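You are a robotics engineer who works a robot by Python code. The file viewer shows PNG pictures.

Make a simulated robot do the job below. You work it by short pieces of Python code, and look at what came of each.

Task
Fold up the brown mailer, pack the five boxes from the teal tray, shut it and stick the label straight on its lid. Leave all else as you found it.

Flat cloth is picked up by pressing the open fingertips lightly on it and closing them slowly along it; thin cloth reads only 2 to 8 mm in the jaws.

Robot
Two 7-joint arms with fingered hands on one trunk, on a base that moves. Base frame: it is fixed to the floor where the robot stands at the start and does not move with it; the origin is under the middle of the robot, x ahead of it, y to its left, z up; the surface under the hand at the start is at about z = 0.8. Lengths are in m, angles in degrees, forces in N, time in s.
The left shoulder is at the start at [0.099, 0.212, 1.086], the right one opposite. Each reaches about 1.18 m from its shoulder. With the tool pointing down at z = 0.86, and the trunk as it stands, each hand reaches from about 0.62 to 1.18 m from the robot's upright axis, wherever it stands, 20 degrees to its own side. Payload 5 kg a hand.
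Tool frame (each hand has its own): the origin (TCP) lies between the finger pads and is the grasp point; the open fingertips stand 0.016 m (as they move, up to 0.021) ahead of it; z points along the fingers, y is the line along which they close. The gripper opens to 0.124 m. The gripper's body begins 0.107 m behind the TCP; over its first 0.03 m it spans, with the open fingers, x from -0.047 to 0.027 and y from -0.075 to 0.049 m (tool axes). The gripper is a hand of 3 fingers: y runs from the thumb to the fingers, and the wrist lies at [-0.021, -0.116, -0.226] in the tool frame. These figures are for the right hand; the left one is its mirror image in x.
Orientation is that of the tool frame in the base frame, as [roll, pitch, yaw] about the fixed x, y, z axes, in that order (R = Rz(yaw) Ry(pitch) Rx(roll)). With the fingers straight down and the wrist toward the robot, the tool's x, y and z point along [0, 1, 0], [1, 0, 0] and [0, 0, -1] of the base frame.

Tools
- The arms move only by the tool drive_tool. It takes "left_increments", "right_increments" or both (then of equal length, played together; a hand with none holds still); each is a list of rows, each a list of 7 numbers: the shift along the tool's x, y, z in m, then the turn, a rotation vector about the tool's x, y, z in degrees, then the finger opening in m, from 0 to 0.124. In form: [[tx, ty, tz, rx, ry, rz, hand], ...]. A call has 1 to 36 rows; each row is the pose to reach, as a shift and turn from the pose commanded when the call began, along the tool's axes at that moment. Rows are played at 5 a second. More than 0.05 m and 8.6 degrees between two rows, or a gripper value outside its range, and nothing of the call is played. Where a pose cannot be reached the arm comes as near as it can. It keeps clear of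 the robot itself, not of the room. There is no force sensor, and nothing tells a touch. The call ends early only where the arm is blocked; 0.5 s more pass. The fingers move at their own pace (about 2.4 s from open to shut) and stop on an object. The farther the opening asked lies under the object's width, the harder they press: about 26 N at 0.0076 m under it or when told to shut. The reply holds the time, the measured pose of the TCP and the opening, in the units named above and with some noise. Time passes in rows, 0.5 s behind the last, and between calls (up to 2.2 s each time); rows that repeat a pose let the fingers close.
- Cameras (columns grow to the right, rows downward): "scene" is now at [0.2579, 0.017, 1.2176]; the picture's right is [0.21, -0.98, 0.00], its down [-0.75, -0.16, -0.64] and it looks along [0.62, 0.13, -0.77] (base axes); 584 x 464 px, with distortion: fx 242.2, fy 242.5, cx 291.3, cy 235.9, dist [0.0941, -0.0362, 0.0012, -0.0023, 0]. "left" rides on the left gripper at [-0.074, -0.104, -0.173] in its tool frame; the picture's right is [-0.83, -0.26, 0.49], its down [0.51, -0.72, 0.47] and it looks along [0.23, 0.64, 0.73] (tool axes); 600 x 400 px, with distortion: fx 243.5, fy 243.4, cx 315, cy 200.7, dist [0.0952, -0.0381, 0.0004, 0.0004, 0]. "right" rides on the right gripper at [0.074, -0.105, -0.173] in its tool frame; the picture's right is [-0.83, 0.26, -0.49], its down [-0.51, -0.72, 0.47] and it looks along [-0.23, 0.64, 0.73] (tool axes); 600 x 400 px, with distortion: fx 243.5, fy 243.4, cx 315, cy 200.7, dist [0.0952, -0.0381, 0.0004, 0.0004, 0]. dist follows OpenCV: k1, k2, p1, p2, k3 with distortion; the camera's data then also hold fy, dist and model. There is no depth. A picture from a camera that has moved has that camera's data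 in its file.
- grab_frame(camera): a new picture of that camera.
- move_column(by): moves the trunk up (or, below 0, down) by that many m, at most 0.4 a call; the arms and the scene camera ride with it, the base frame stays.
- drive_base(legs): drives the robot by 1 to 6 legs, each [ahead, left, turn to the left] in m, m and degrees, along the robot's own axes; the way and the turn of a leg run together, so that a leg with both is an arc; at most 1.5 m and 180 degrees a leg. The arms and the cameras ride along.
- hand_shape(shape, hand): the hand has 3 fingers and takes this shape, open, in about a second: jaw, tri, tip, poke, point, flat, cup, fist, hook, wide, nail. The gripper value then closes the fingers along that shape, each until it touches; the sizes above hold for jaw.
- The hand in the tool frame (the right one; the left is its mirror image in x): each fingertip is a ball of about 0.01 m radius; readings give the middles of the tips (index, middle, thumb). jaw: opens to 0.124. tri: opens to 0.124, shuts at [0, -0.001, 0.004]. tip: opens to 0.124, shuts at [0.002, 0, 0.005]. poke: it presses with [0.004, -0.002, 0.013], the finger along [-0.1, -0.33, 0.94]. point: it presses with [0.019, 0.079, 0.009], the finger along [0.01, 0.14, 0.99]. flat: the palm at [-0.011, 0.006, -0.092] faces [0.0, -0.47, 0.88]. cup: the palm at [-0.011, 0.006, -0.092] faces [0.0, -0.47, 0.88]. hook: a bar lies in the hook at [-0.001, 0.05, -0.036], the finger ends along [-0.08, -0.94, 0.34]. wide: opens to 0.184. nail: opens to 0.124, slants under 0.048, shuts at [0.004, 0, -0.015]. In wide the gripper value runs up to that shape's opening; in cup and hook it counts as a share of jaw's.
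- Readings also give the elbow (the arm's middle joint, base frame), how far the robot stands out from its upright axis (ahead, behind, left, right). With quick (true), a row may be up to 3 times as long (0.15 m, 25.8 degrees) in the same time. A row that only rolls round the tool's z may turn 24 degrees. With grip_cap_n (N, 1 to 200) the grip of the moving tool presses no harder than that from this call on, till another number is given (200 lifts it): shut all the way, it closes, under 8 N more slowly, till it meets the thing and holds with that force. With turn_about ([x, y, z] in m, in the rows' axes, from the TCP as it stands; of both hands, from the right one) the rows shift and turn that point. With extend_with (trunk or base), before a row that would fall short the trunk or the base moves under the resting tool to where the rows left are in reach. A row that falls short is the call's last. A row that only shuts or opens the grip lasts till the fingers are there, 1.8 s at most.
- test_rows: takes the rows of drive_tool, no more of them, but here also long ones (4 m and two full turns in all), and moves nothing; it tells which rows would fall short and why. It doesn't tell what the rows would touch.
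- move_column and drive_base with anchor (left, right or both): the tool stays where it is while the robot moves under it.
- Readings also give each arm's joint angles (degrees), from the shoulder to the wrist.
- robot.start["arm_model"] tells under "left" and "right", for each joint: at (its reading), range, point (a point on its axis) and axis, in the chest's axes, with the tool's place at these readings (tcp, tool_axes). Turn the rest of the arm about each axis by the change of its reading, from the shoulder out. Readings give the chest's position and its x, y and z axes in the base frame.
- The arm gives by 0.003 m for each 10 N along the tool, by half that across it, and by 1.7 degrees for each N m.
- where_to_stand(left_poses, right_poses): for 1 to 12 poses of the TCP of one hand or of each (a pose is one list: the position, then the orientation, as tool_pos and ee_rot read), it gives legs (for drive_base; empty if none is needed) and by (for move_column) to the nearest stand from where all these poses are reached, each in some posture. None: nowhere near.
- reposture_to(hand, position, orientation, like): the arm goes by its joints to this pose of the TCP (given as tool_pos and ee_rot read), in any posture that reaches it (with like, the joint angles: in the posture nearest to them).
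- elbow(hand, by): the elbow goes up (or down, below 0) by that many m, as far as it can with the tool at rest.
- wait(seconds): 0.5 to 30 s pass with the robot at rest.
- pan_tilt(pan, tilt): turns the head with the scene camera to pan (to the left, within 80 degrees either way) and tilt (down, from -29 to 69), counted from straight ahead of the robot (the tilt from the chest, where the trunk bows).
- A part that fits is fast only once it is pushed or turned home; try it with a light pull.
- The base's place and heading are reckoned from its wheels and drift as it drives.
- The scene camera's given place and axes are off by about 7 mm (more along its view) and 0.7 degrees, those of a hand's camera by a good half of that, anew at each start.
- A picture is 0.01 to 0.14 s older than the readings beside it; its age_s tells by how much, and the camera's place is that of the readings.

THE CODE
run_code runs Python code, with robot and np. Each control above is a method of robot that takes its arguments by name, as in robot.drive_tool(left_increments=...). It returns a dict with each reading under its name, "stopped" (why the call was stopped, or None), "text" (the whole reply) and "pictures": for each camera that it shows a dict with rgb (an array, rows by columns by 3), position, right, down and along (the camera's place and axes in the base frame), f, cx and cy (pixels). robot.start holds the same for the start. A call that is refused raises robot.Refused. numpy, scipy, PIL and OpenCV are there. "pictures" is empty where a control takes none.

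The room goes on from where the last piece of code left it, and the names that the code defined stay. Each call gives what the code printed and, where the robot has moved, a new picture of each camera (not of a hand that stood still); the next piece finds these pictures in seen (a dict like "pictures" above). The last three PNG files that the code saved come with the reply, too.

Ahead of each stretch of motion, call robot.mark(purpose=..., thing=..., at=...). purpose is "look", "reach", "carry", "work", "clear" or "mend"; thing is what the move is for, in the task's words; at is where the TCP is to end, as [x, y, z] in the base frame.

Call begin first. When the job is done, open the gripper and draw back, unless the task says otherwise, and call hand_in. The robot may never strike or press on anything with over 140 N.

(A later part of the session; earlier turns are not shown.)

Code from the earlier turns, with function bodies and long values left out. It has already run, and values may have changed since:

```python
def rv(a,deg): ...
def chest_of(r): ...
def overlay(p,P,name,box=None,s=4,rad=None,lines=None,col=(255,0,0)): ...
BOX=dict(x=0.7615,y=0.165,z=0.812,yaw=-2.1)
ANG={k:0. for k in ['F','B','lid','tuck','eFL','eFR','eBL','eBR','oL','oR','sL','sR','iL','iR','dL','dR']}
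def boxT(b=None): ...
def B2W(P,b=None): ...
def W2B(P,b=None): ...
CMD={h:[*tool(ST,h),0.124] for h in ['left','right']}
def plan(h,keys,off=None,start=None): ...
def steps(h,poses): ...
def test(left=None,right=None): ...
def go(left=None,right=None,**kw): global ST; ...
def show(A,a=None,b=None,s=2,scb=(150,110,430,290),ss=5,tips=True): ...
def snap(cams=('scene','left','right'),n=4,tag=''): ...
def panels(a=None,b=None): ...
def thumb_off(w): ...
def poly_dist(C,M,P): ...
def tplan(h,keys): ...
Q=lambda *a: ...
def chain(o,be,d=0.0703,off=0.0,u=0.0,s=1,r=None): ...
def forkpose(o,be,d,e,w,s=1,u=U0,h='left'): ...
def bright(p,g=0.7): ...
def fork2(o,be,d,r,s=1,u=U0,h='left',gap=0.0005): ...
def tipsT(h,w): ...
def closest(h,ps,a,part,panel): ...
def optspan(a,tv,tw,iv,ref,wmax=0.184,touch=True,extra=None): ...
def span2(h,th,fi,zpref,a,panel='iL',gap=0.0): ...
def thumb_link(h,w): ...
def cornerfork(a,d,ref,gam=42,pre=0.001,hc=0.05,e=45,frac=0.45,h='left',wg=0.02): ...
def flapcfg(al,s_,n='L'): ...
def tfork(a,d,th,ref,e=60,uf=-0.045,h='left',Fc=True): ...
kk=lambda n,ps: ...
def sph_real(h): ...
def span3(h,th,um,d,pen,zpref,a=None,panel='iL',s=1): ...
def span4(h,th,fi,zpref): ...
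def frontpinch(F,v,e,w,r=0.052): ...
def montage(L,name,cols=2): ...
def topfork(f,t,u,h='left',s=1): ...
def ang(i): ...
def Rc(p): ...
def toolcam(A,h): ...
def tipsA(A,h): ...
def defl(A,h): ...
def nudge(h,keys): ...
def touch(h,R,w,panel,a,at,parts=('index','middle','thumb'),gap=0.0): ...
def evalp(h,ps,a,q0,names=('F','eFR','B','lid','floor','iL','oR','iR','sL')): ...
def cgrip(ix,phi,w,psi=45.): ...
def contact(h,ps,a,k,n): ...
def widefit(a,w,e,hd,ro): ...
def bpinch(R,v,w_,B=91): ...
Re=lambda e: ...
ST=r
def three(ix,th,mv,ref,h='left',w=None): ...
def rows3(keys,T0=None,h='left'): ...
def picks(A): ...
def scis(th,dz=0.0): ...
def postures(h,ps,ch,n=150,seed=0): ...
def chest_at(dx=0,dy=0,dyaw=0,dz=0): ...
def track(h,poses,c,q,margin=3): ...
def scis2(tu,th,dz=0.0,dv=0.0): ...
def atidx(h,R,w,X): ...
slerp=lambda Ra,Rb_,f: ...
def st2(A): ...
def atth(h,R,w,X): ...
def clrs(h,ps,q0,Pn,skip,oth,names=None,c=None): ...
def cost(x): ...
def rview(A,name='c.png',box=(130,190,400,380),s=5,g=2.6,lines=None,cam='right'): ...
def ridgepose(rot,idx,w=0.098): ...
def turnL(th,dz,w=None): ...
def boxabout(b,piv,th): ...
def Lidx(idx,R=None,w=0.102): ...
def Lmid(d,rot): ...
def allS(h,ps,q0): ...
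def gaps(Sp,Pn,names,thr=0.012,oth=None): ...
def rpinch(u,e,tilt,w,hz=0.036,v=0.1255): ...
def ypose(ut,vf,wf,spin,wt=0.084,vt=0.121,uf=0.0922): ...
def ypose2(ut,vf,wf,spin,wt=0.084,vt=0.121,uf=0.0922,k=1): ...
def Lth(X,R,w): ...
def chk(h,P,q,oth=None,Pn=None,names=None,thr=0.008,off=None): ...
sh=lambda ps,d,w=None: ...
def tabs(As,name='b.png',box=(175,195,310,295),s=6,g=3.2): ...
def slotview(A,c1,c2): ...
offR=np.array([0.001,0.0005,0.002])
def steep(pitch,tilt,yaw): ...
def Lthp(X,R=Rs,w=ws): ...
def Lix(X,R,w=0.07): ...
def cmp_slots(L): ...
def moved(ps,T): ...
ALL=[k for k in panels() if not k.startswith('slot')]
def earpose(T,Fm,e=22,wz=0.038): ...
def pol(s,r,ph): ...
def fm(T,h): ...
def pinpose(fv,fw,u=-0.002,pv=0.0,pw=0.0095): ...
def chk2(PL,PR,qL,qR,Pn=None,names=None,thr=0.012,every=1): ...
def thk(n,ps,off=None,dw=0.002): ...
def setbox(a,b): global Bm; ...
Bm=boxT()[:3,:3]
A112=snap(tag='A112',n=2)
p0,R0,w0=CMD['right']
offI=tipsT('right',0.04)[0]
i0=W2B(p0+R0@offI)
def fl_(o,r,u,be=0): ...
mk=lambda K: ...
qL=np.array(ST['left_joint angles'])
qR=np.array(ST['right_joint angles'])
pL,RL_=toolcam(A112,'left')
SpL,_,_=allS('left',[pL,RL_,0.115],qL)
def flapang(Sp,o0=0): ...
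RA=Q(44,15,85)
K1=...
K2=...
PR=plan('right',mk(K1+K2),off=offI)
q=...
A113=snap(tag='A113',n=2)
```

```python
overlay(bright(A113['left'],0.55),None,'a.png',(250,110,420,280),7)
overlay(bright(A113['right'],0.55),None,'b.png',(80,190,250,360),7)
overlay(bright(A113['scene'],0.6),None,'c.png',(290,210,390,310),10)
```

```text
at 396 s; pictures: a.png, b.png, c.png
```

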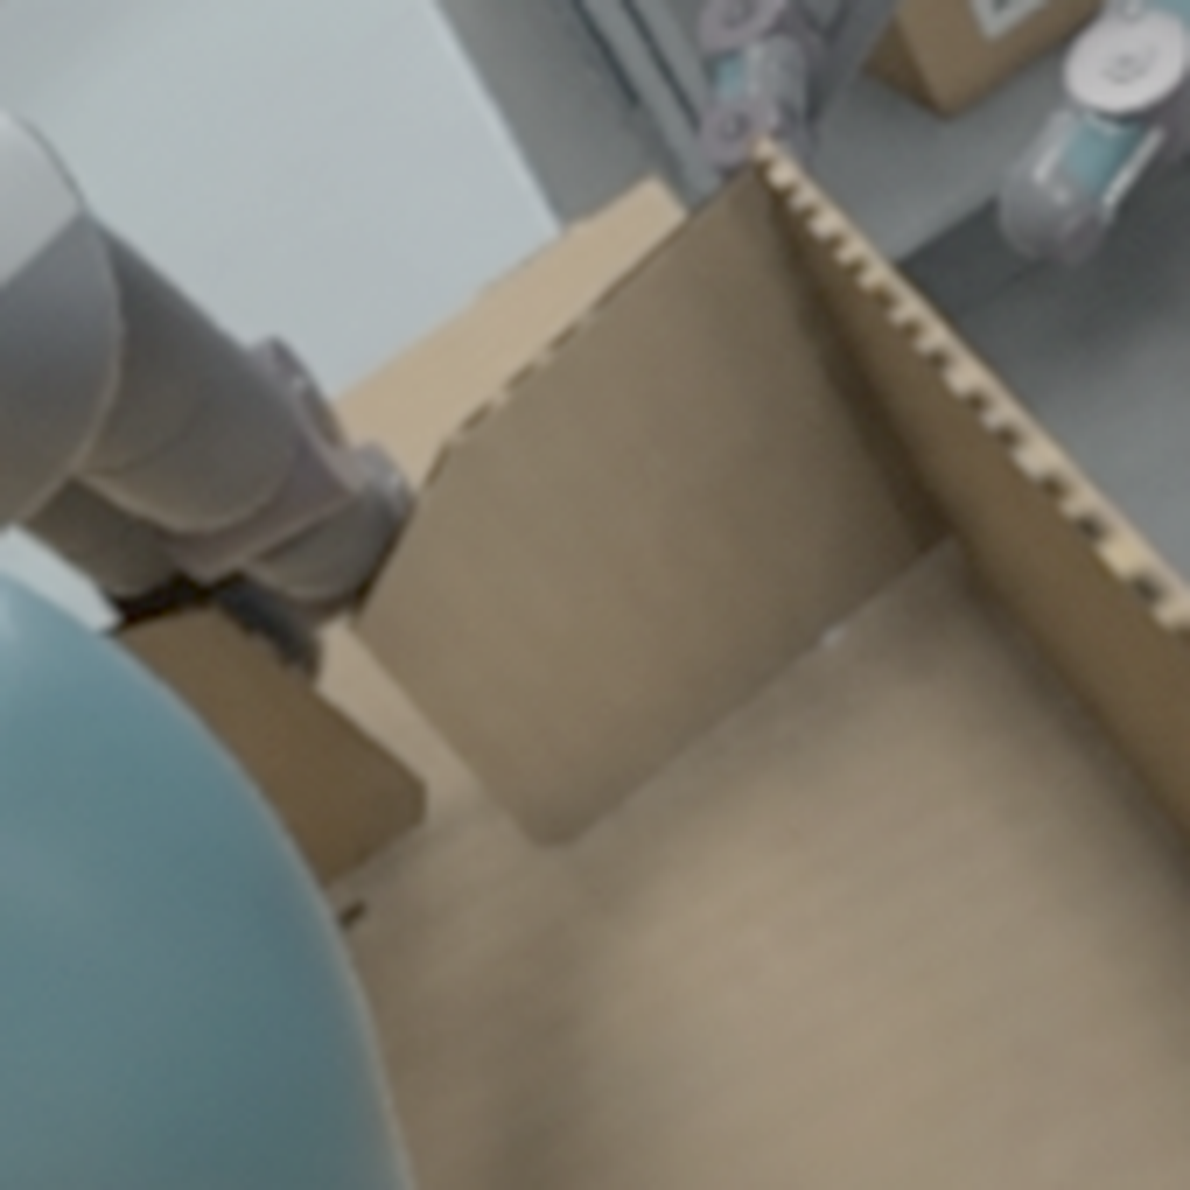

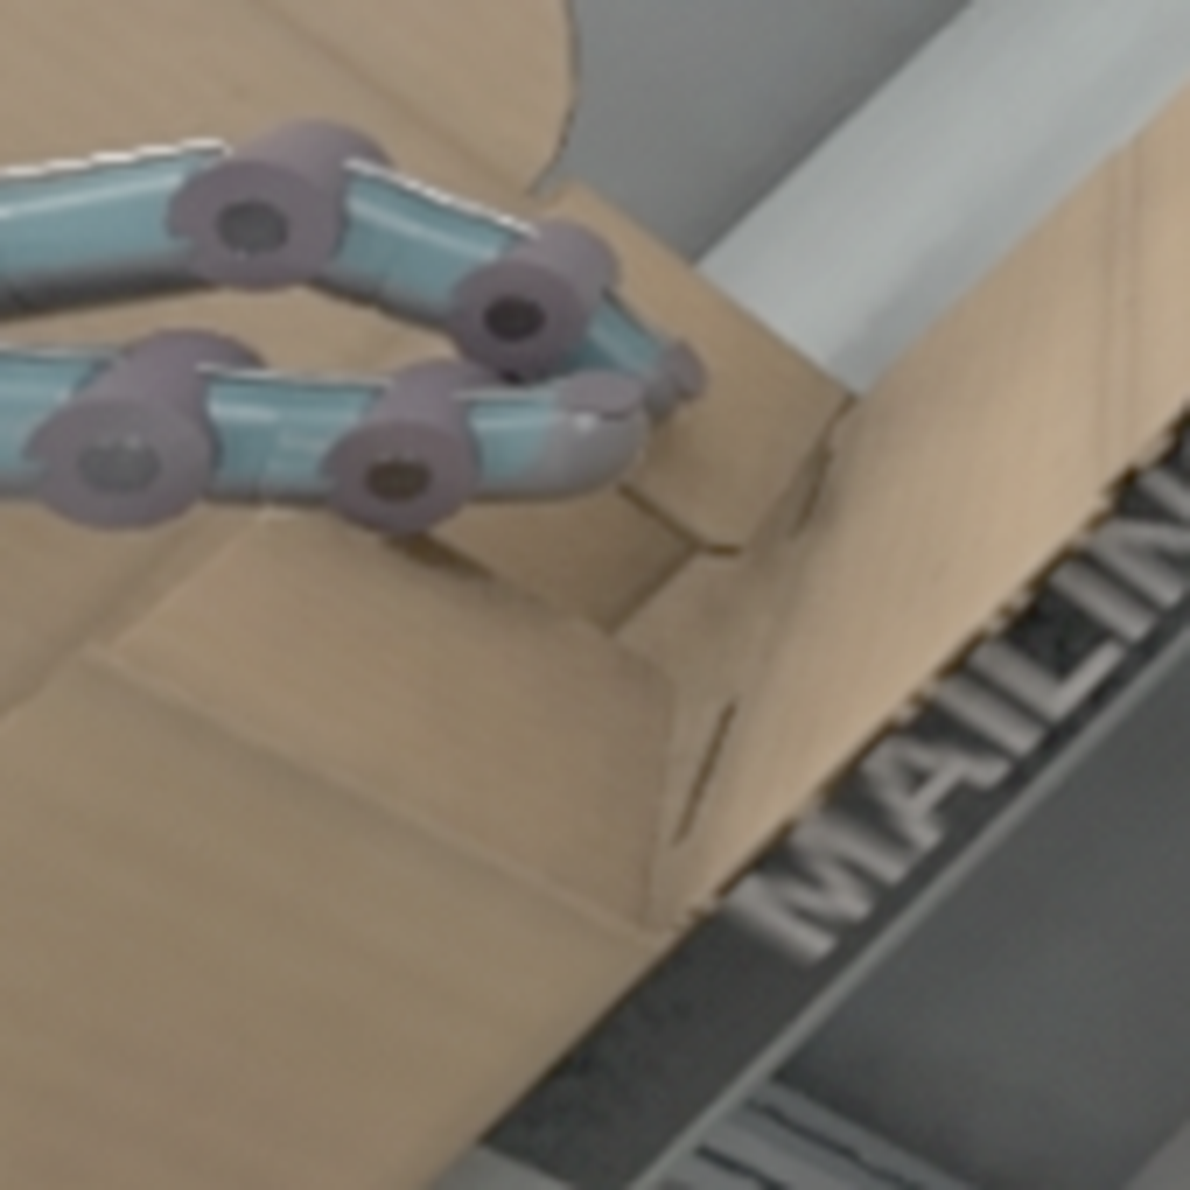

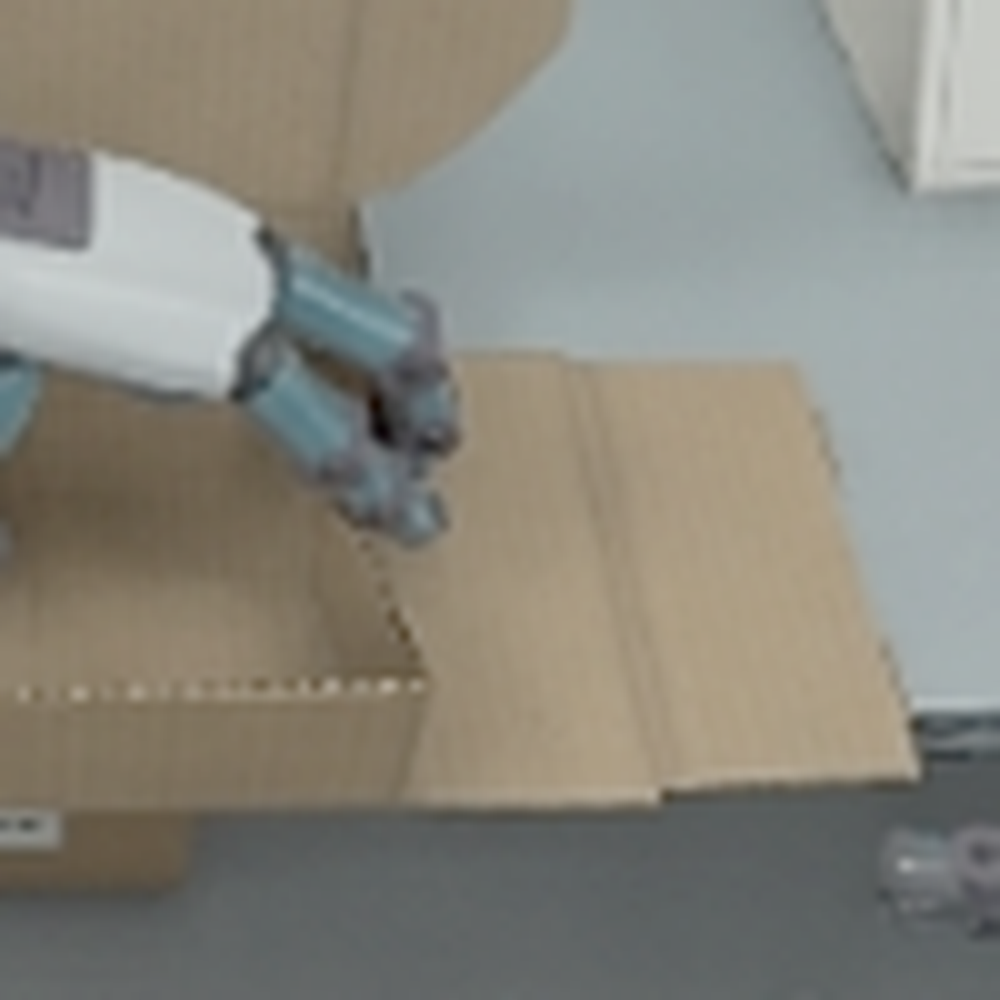

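```python
robot.mark(purpose='work',thing='fold up the right side wall of the brown mailer',at=PR[-1][0].tolist())
go(right=PR[17:])
A114=snap(tag='A114',n=2); st2(A114); show(A114,{'oR':66,'sR':5,'iR':5},scb=(190,170,440,340))
```

```text
left pos [0.6975 0.1085 0.8337] err mm [ 2.7  1.4 10.1] rot err [ 1.6  0.  -0.1] w 0.11 jaw q [ 82.  39. -88. 100. 102. -37. -49.] elb [0.5  0.64 1.12]
right pos [ 0.6513 -0.0257  0.8711] err mm [0.1 2.  0.2] rot err [ 0.4  0.3 -0.3] w 0.0419 jaw q [ 74.  63. -94.  91.   7.  62.  50.] elb [ 0.36 -0.46  1.16]
t 401.5 stopped None
["right joints allow a turn about the tool's z of: [80.0, -360.0]"]
[[-0.0108, -0.1348, 0.0447], [0.013, -0.1336, 0.0428], [0.0005, -0.0003, 0.0127]] (array([3.6, 0.5, 9.8]), array([ 1.6, -0.1, -0.2])) 
 [[-0.0555, -0.1789, 0.0901], [-0.0321, -0.1783, 0.088], [-0.0524, -0.2132, 0.04]] (array([-1.3,  0.2, -0.7]), array([ 0.3,  0.2, -0.5]))
at 402 s; pictures: scene, right, a.png, b.png, c.png
```

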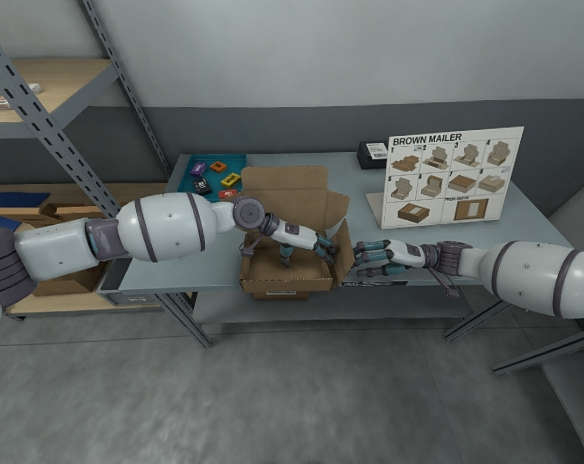

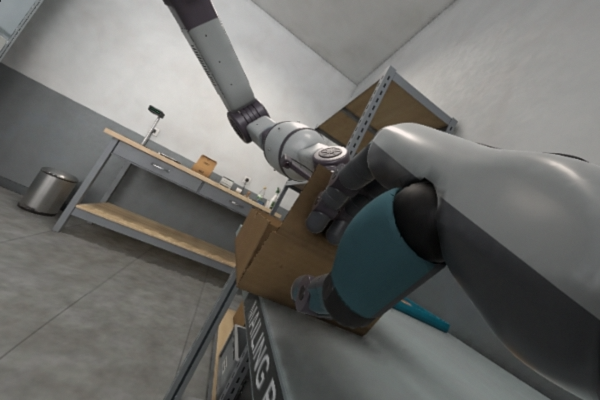

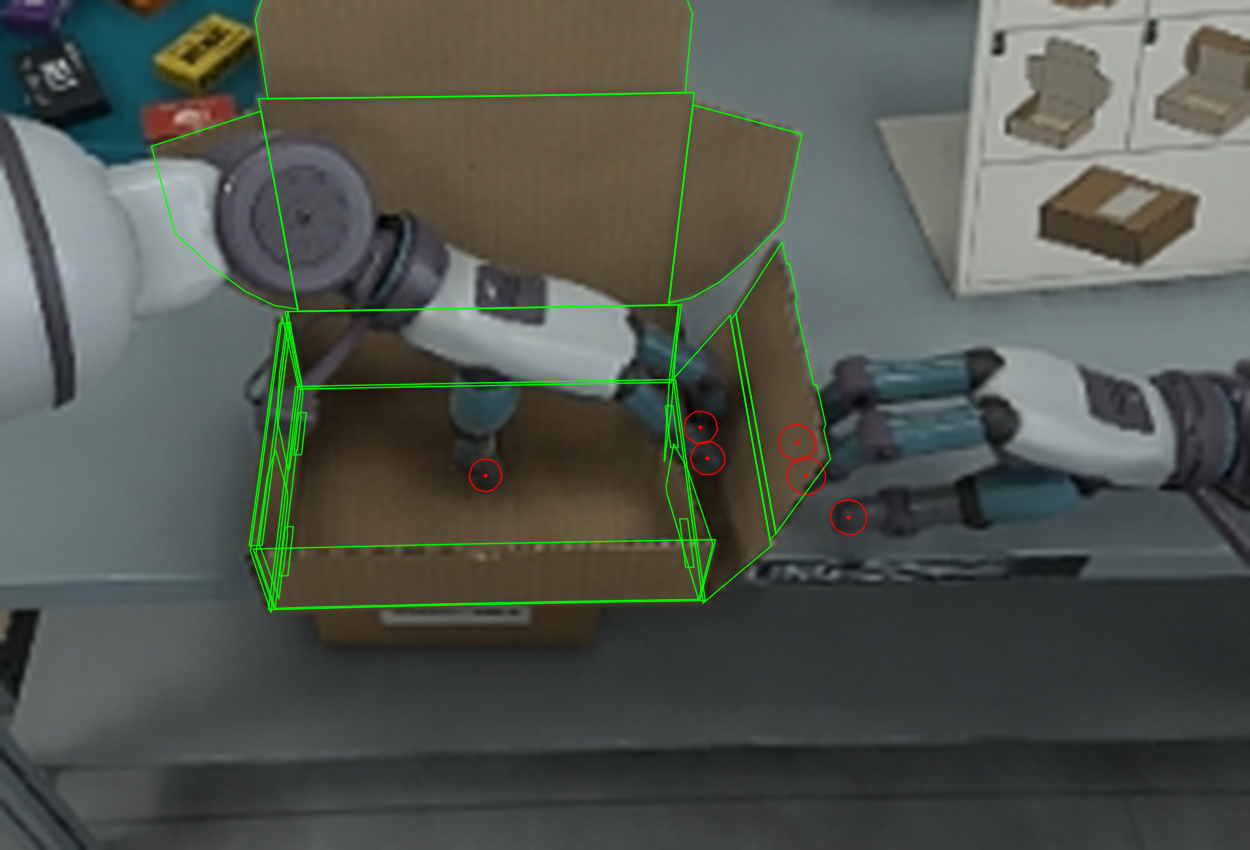

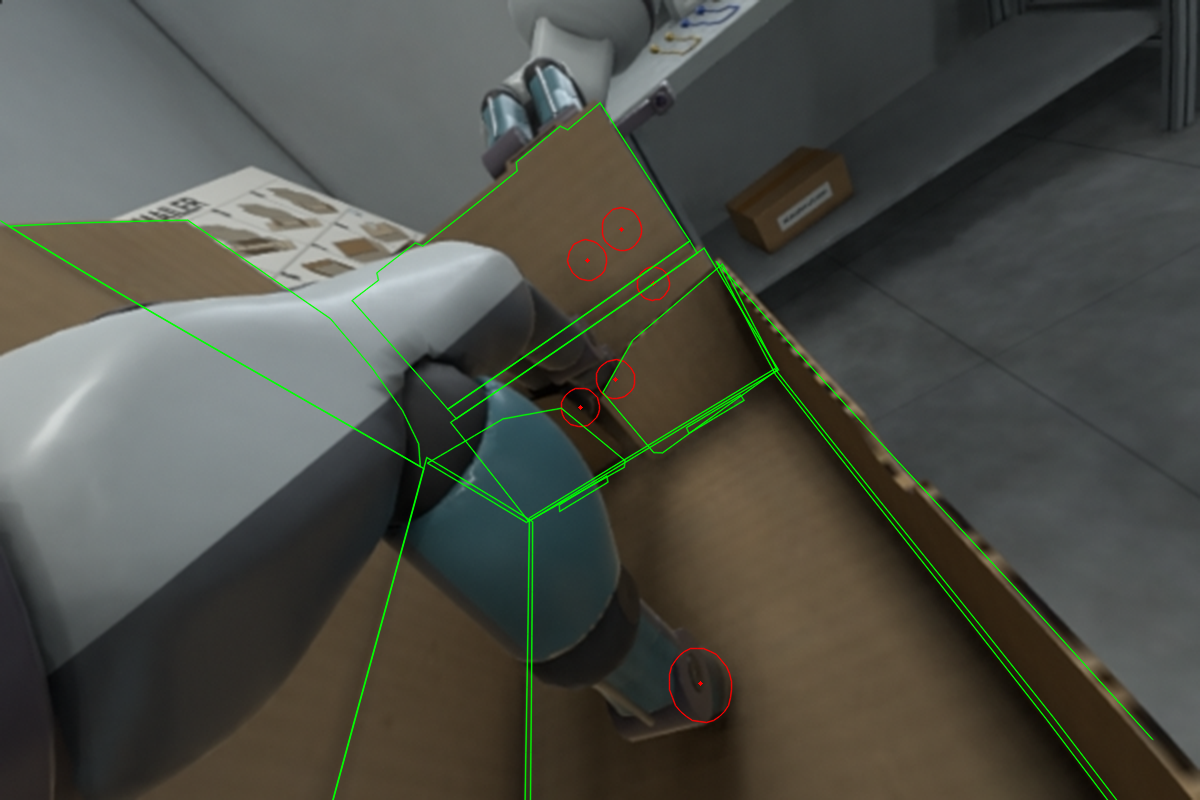

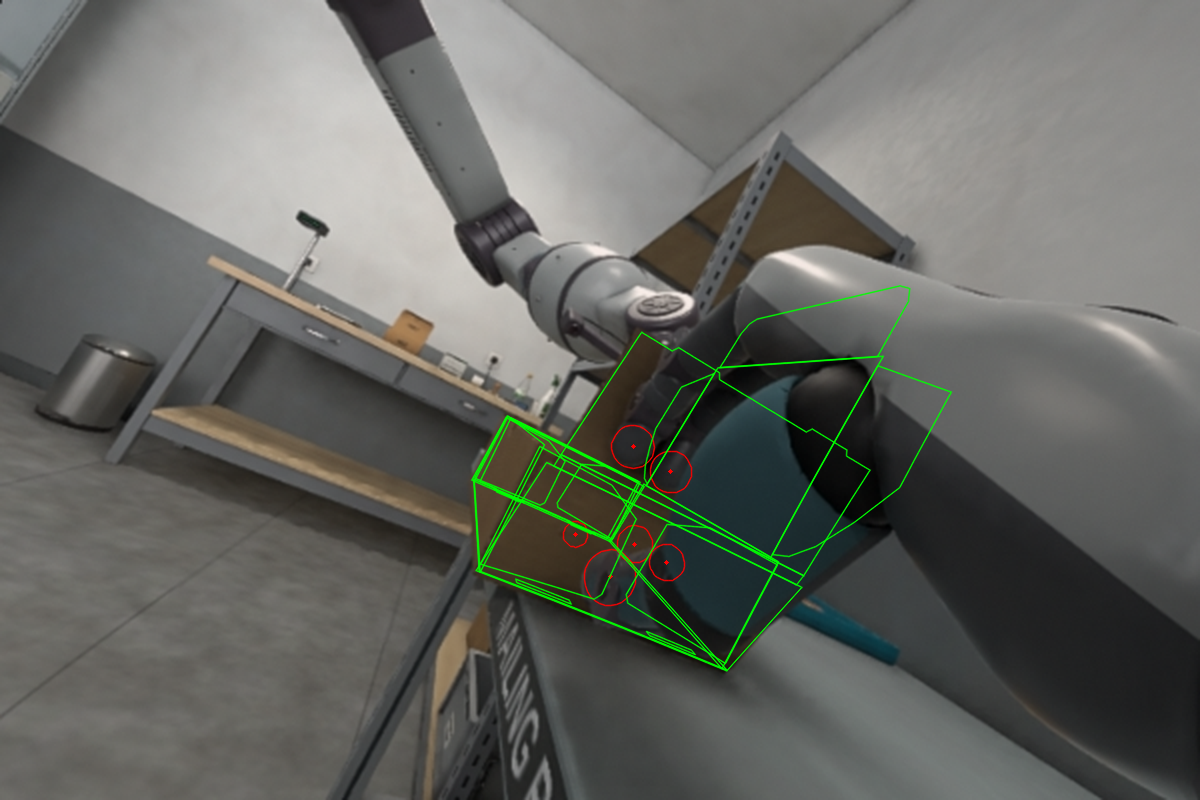

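```python
ANG.update(oR=66,sR=5,iR=5)
pl,Rl,wl=CMD['left']; tL=pl+Rl@thumb_off(wl)
Rn=lambda a:Bm@rv([1,0,0],a)@Bm.T@Rl
PL=tplan('left',[(6,tL+Bm@np.array([0,0.002,0]),Rn(-16),wl),(6,tL+Bm@np.array([0,0.0025,0]),Rn(-21),0.088)])
for ps in PL: print(W2B(tipsT('left',ps[2])@ps[1].T+ps[0]+Bm@[0.0036,0.0005,0.009]).round(3).tolist(),round(ps[2],3))
robot.mark(purpose='clear',thing='left fingers out from behind the right ears (thumb keeps the mailer pinned)',at=PL[-1][0].tolist())
go(left=PL)
A115=snap(tag='A115',n=2); st2(A115); print(np.round(ST['left_fingertips'],4).tolist()); show(A115,{'eFR':88,'eBR':86},scb=(190,170,440,340))
```

```text
[[-0.01, -0.129, 0.052], [0.014, -0.13, 0.052], [0.002, 0.003, 0.009]] 0.12
[[-0.01, -0.126, 0.06], [0.014, -0.127, 0.06], [0.002, 0.004, 0.009]] 0.12
[[-0.01, -0.123, 0.066], [0.014, -0.124, 0.066], [0.002, 0.004, 0.009]] 0.12
[[-0.01, -0.12, 0.072], [0.014, -0.12, 0.072], [0.002, 0.005, 0.009]] 0.12
[[-0.01, -0.117, 0.077], [0.014, -0.118, 0.077], [0.002, 0.005, 0.009]] 0.12
[[-0.01, -0.115, 0.08], [0.014, -0.116, 0.08], [0.002, 0.005, 0.009]] 0.12
[[-0.01, -0.112, 0.082], [0.014, -0.113, 0.082], [0.002, 0.005, 0.009]] 0.119
[[-0.01, -0.108, 0.082], [0.015, -0.108, 0.082], [0.002, 0.005, 0.009]] 0.115
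[[-0.01, -0.102, 0.082], [0.015, -0.103, 0.082], [0.002, 0.005, 0.009]] 0.11
[[-0.01, -0.095, 0.079], [0.015, -0.096, 0.08], [0.002, 0.005, 0.009]] 0.103
[[-0.009, -0.088, 0.076], [0.015, -0.089, 0.076], [0.002, 0.005, 0.009]] 0.096
[[-0.009, -0.081, 0.072], [0.015, -0.082, 0.072], [0.002, 0.005, 0.009]] 0.088
left pos [0.6959 0.1399 0.8478] err mm [1.  4.7 9.9] rot err [1.4 0.1 0.1] w 0.0876 jaw q [ 63.  43. -68.  97. 128. -41. -82.] elb [0.42 0.67 1.04]
right pos [ 0.651  -0.0253  0.8714] err mm [-0.2  2.4  0.5] rot err [ 0.4  0.3 -0.3] w 0.0413 jaw q [ 74.  63. -94.  92.   7.  62.  50.] elb [ 0.36 -0.46  1.16]
t 405.1 stopped None
["left joints allow a turn about the tool's z of: [130.0, -80.0]"]
[[-0.0103, -0.0797, 0.0727], [0.0123, -0.0809, 0.073], [0.001, 0.0056, 0.0146]] (array([ 2. ,  3.6, 10.4]), array([1.4, 0. , 0. ])) 
 [[-0.0558, -0.1784, 0.0907], [-0.0329, -0.1768, 0.0889], [-0.0527, -0.2126, 0.0406]] (array([-1.6,  0.7, -0.1]), array([ 0.3,  0.2, -0.5]))
[[-0.008, 0.0543, 0.005], [0.0146, 0.0549, 0.0053], [0.0004, -0.0491, 0.0033]]
at 405 s; pictures: scene, left, a.png, b.png, c.png
```

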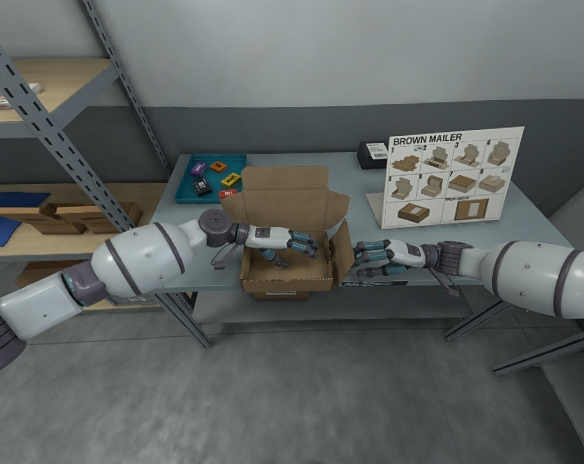

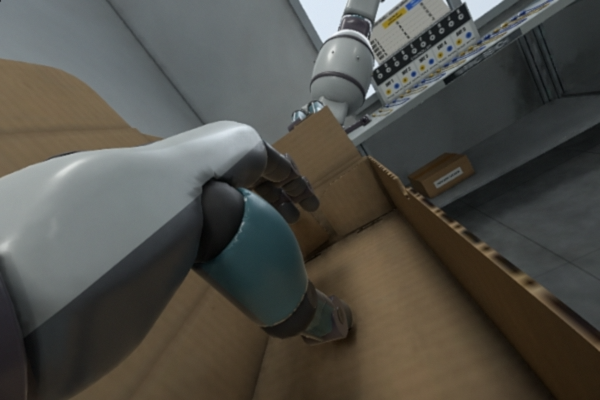

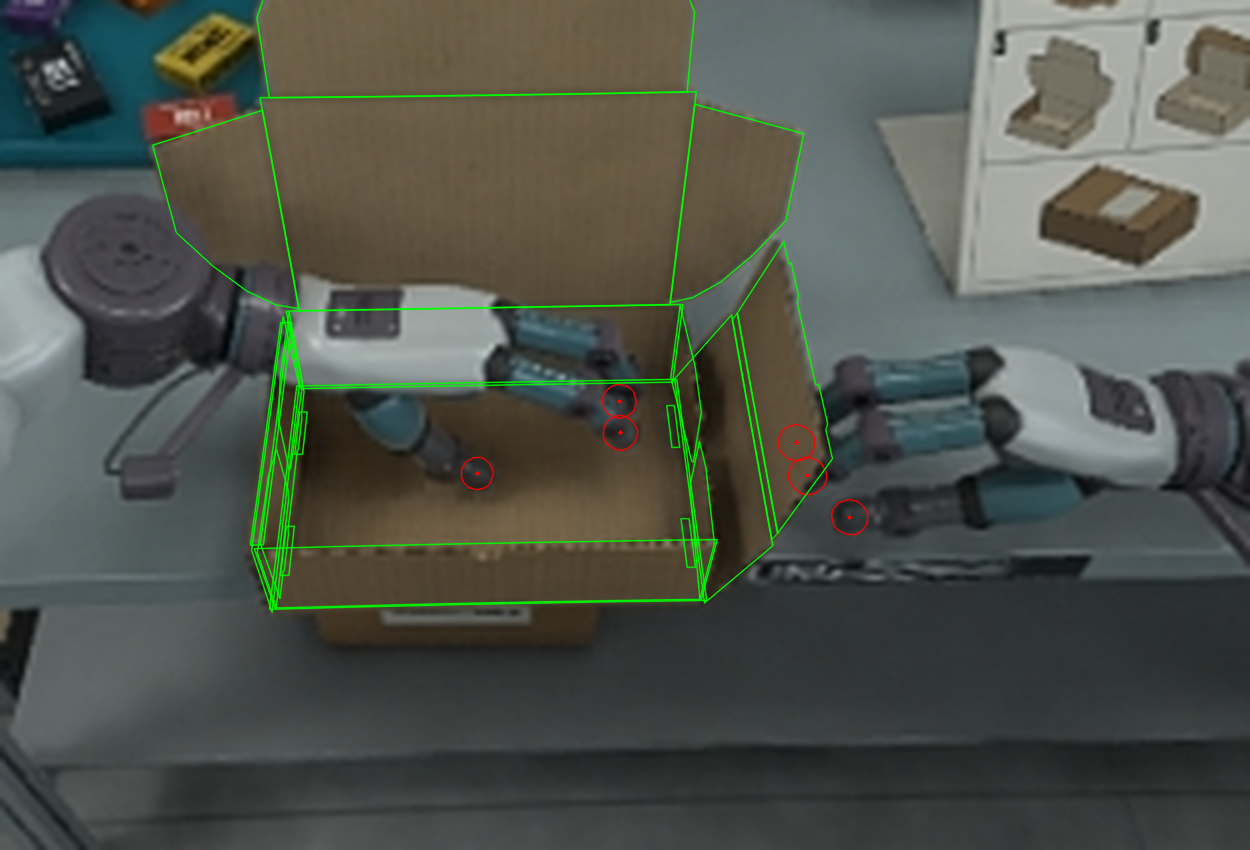

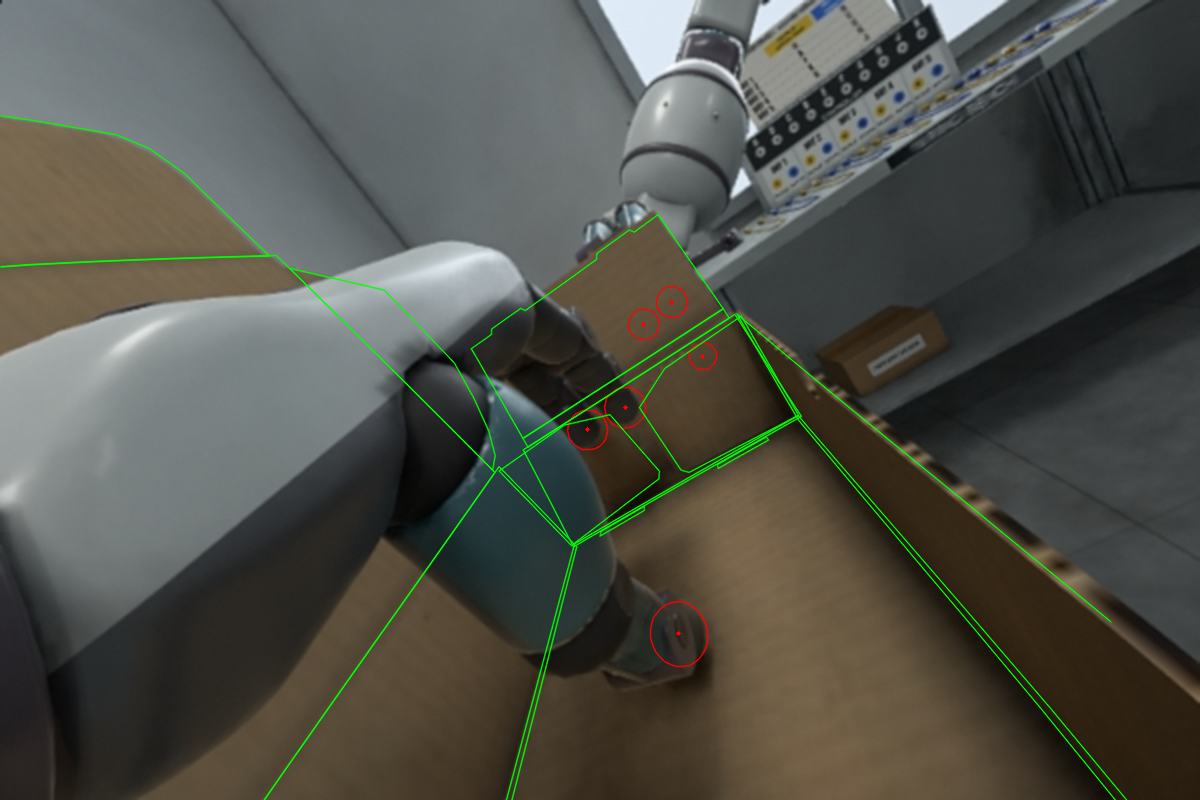

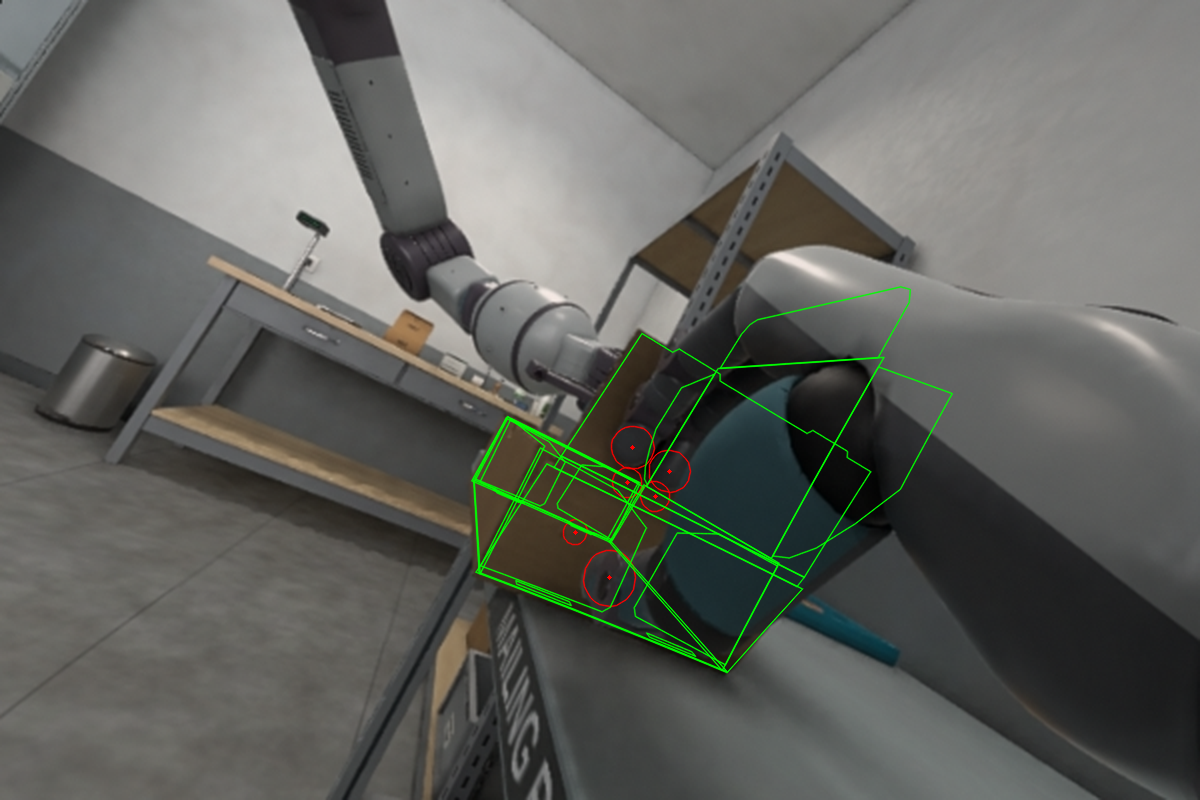

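```python
BOX.update(y=0.1722); Bm=boxT()[:3,:3]; ANG.update(eFR=89,eBR=88)
UF=-0.045
pl,Rl,wl=CMD['left']; tL=pl+Rl@thumb_off(wl); print('e now',np.degrees(np.arcsin(-Rl[2,2])))
Rl2=Bm@rv([1,0,0],6)@Bm.T@Rl
PL=tplan('left',[(13,tL+Bm@np.array([0,-0.001,0.001]),Rl2,0.004)])
qL=np.array(ST['left_joint angles']); qR=np.array(ST['right_joint angles']); ch=chest_of(ST)
dL_=Bm@np.array([0.002,0.003,0.010])
SpL,qL2,err=allS('left',[PL[-1][0]+dL_,Bm@rv([1,0,0],1.4)@Bm.T@PL[-1][1],0.004],qL); print(qL2.round(),err,gaps(SpL,panels(),ALL,0.02))
for be in (60,80,100,120,140,160): print(be,gaps(SpL,panels({'oR':91,'sR':be/2,'iR':be/2}),['iR'],0.04))
for o,be,d,r in [(90,45,0.02,0.05),(90,60,0.02,0.05),(90,75,0.022,0.05),(90,90,0.025,0.05),(90,120,0.03,0.046),(90,150,0.036,0.04),(90,172,0.04,0.036)]:
    ps,e=fork2(o,be,d,r,s=-1,u=UF,h='right'); Sp,q,err=allS('right',ps,qR)
    print(be,round(e,1),round(ps[2],4),W2B(tipsT('right',ps[2])@ps[1].T+ps[0]).round(3).tolist(),q.round(),gaps(Sp,panels({'oR':o,'sR':be/2,'iR':be/2}),ALL,0.008,SpL))
```

```text
e now 53.39242795261518
[ 65.  45. -71.  97. 124. -42. -79.] 7.536410823392867e-08 {'in-floor': 12, 'mi-floor': 12, 'th-floor': 1, 'in-table': 15, 'mi-table': 15, 'th-table': 3}
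60 {'mi-iR': 30, 'in-table': 15, 'mi-table': 15, 'th-table': 3}
80 {'in-iR': 23, 'mi-iR': 13, 'in-table': 15, 'mi-table': 15, 'th-table': 3}
100 {'in-iR': 23, 'mi-iR': 16, 'in-table': 15, 'mi-table': 15, 'th-table': 3}
120 {'in-iR': 32, 'mi-iR': 28, 'in-table': 15, 'mi-table': 15, 'th-table': 3}
140 {'in-table': 15, 'mi-table': 15, 'th-table': 3}
160 {'in-table': 15, 'mi-table': 15, 'th-table': 3}
45 22.2 0.0356 [[-0.053, -0.121, 0.101], [-0.029, -0.12, 0.101], [-0.045, -0.142, 0.049]] [ 70.  55. -90.  88.  12.  68.  44.] {'in-iR': 0, 'mi-iR': 0, 'th-eFR': 4, 'th-oR': 2, 'wr-table': -11}
60 29.3 0.036 [[-0.054, -0.114, 0.098], [-0.029, -0.114, 0.098], [-0.045, -0.142, 0.049]] [ 73.  57. -92.  91.   8.  61.  47.] {'in-iR': 0, 'mi-iR': 0, 'th-eFR': 4, 'th-oR': 1}
75 37.6 0.0371 [[-0.054, -0.107, 0.094], [-0.029, -0.106, 0.094], [-0.045, -0.142, 0.049]] [ 77.  59. -95.  96.   2.  53.  52.] {'in-iR': 0, 'mi-iR': 0, 'th-eFR': 3, 'th-oR': 1}
90 47.0 0.0378 [[-0.054, -0.099, 0.088], [-0.029, -0.099, 0.088], [-0.045, -0.142, 0.049]] [ 82.  60. -97. 100.  -7.  45.  61.] {'in-iR': 0, 'mi-iR': 0, 'th-eFR': 3, 'th-oR': 1}
120 63.1 0.0363 [[-0.053, -0.091, 0.07], [-0.029, -0.091, 0.07], [-0.045, -0.142, 0.046]] [  90.   59. -102.  106.  -30.   35.   83.] {'in-iR': 0, 'mi-iR': 0, 'th-eFR': 3, 'th-oR': 1}
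150 78.7 0.0281 [[-0.054, -0.094, 0.048], [-0.029, -0.094, 0.048], [-0.045, -0.142, 0.04]] [  96.   56. -106.  110.  -60.   33.  115.] {'in-iR': 0, 'mi-iR': 0, 'th-eFR': 3, 'th-oR': 1}
172 90.7 0.0164 [[-0.054, -0.105, 0.034], [-0.029, -0.105, 0.034], [-0.045, -0.142, 0.035]] [  99.   53. -107.  112.  -80.   39.  136.] {'in-iR': 0, 'mi-iR': 0, 'th-eFR': 3, 'th-oR': 1}
at 405 s; pictures: none, as the robot has not moved
```

```python
FP=lambda o,be,d,e,w:forkpose(o,be,d,e,w,s=-1,u=UF,h='right')
F2=lambda be,d,r:fork2(90,be,d,r,s=-1,u=UF,h='right')[0]
kr=lambda n,ps:(n,ps[0]-offR,ps[1],ps[2])
KR=[kr(5,FP(79,10,0.023,34,0.04)),kr(5,FP(90,14,0.020,34,0.038)),kr(4,FP(90,45,0.019,34,0.037)),kr(4,F2(69,0.020,0.05))]
PR=plan('right',KR); print(steps('right',PR),steps('left',PL))
os_=np.interp(np.arange(1,19),[0,5,10,18],[66,79,90,90]); bs_=np.interp(np.arange(1,19),[0,5,10,14,18],[10,10,14,45,69])
Pns=[panels({'oR':o,'sR':b_/2,'iR':b_/2}) for o,b_ in zip(os_,bs_)]
chk2([[p[0]+Bm@[0,0,0.008],p[1],p[2]] for p in PL],PR,qL,qR,Pn=Pns,thr=0.012,every=2)
robot.mark(purpose='work',thing='raise the right side wall and roll its inner wall over',at=PR[-1][0].tolist())
go(PL,PR)
A116=snap(tag='A116',n=2); st2(A116); show(A116,{'oR':90,'sR':35,'iR':35,'eFR':90,'eBR':90},scb=(190,170,440,340))
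```

```text
(np.float64(0.005005212166257018), np.float64(1.0816643506108599)) (np.float64(0.0038404345465318014), np.float64(0.5763707983297495))
0 L [ 62  43 -67  97 129 -41 -83] 0.0 {'th-floor': -1, 'th-table': 2} R [ 75  62 -94  91   6  62  50] 0.0 {'in-iR': 0, 'mi-iR': 1}
2 L [ 62  43 -67  97 128 -41 -83] 0.0 {'th-floor': -1, 'th-table': 2} R [ 75  62 -94  91   5  62  50] 0.0 {'in-iR': 0, 'mi-iR': 0}
4 L [ 63  43 -68  97 127 -41 -82] 0.0 {'th-floor': -1, 'th-table': 2} R [ 76  61 -94  92   4  62  50] 0.0 {'in-iR': 0, 'mi-iR': 0}
6 L [ 63  44 -69  97 127 -42 -82] 0.0 {'th-floor': 0, 'th-table': 2} R [ 76  61 -94  92   4  61  50] 0.0 {'in-iR': 0, 'mi-iR': 0}
8 L [ 63  44 -69  96 126 -42 -81] 0.0 {'th-floor': 0, 'th-table': 2} R [ 76  60 -94  93   4  60  50] 0.0 {'in-iR': 0, 'mi-iR': 0}
10 L [ 64  44 -70  96 125 -42 -81] 0.0 {'th-floor': 0, 'th-table': 3} R [ 76  60 -94  93   4  59  50] 0.0 {'in-sR': 11, 'in-iR': 0, 'mi-sR': 11, 'mi-iR': 0}
12 L [ 64  45 -70  96 125 -42 -81] 0.0 {'th-floor': 0, 'th-table': 3} R [ 76  59 -94  94   4  58  50] 0.0 {'in-sR': 11, 'in-iR': 0, 'mi-sR': 11, 'mi-iR': 0}
14 L [ 64  45 -70  96 125 -42 -81] 0.0 {'th-floor': 0, 'th-table': 3} R [ 75  59 -94  94   5  58  50] 0.0 {'in-sR': 11, 'in-iR': 0, 'mi-sR': 11, 'mi-iR': 0, 'th-oR': 10}
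16 L [ 64  45 -70  96 125 -42 -81] 0.0 {'th-floor': 0, 'th-table': 3} R [ 75  58 -93  94   5  57  50] 0.0 {'in-sR': 12, 'in-iR': 0, 'mi-sR': 12, 'mi-iR': 0, 'th-eFR': 6, 'th-oR': 4}
17 L [ 64  45 -70  96 125 -42 -81] 0.0 {'th-floor': 0, 'th-table': 3} R [ 75  58 -93  94   5  57  49] 0.0 {'in-sR': 12, 'in-iR': 0, 'mi-sR': 12, 'mi-iR': 0, 'th-eFR': 4, 'th-oR': 1}
left pos [0.6975 0.1656 0.8233] err mm [ 1.8 -1.2  9.8] rot err [-0.5 -0.   0. ] w 0.0056 jaw q [ 64.  45. -70.  96. 126. -42. -82.] elb [0.41 0.69 1.06]
right pos [0.6529 0.0424 0.8764] err mm [0.1 1.3 0.6] rot err [ 0.2  0.1 -0.2] w 0.0359 jaw q [ 74.  58. -92.  94.   5.  57.  50.] elb [ 0.38 -0.44  1.14]
t 410.0 stopped None
["left joints allow a turn about the tool's z of: [140.0, -30.0]", "right joints allow a turn about the tool's z of: [220.0, -360.0]"]
[[-0.0089, -0.0201, 0.0219], [0.015, -0.0193, 0.0226], [0.0002, -0.0004, 0.0139]] (array([ 1.6, -2. ,  9.4]), array([-0.4,  0.1,  0.1])) 
 [[-0.0551, -0.1116, 0.0939], [-0.0306, -0.1114, 0.0941], [-0.0476, -0.1435, 0.047]] (array([-1.2, -0.7,  0.2]), array([ 0.1,  0.1, -0.3]))
at 410 s; pictures: scene, right, left, a.png, b.png, c.png
```

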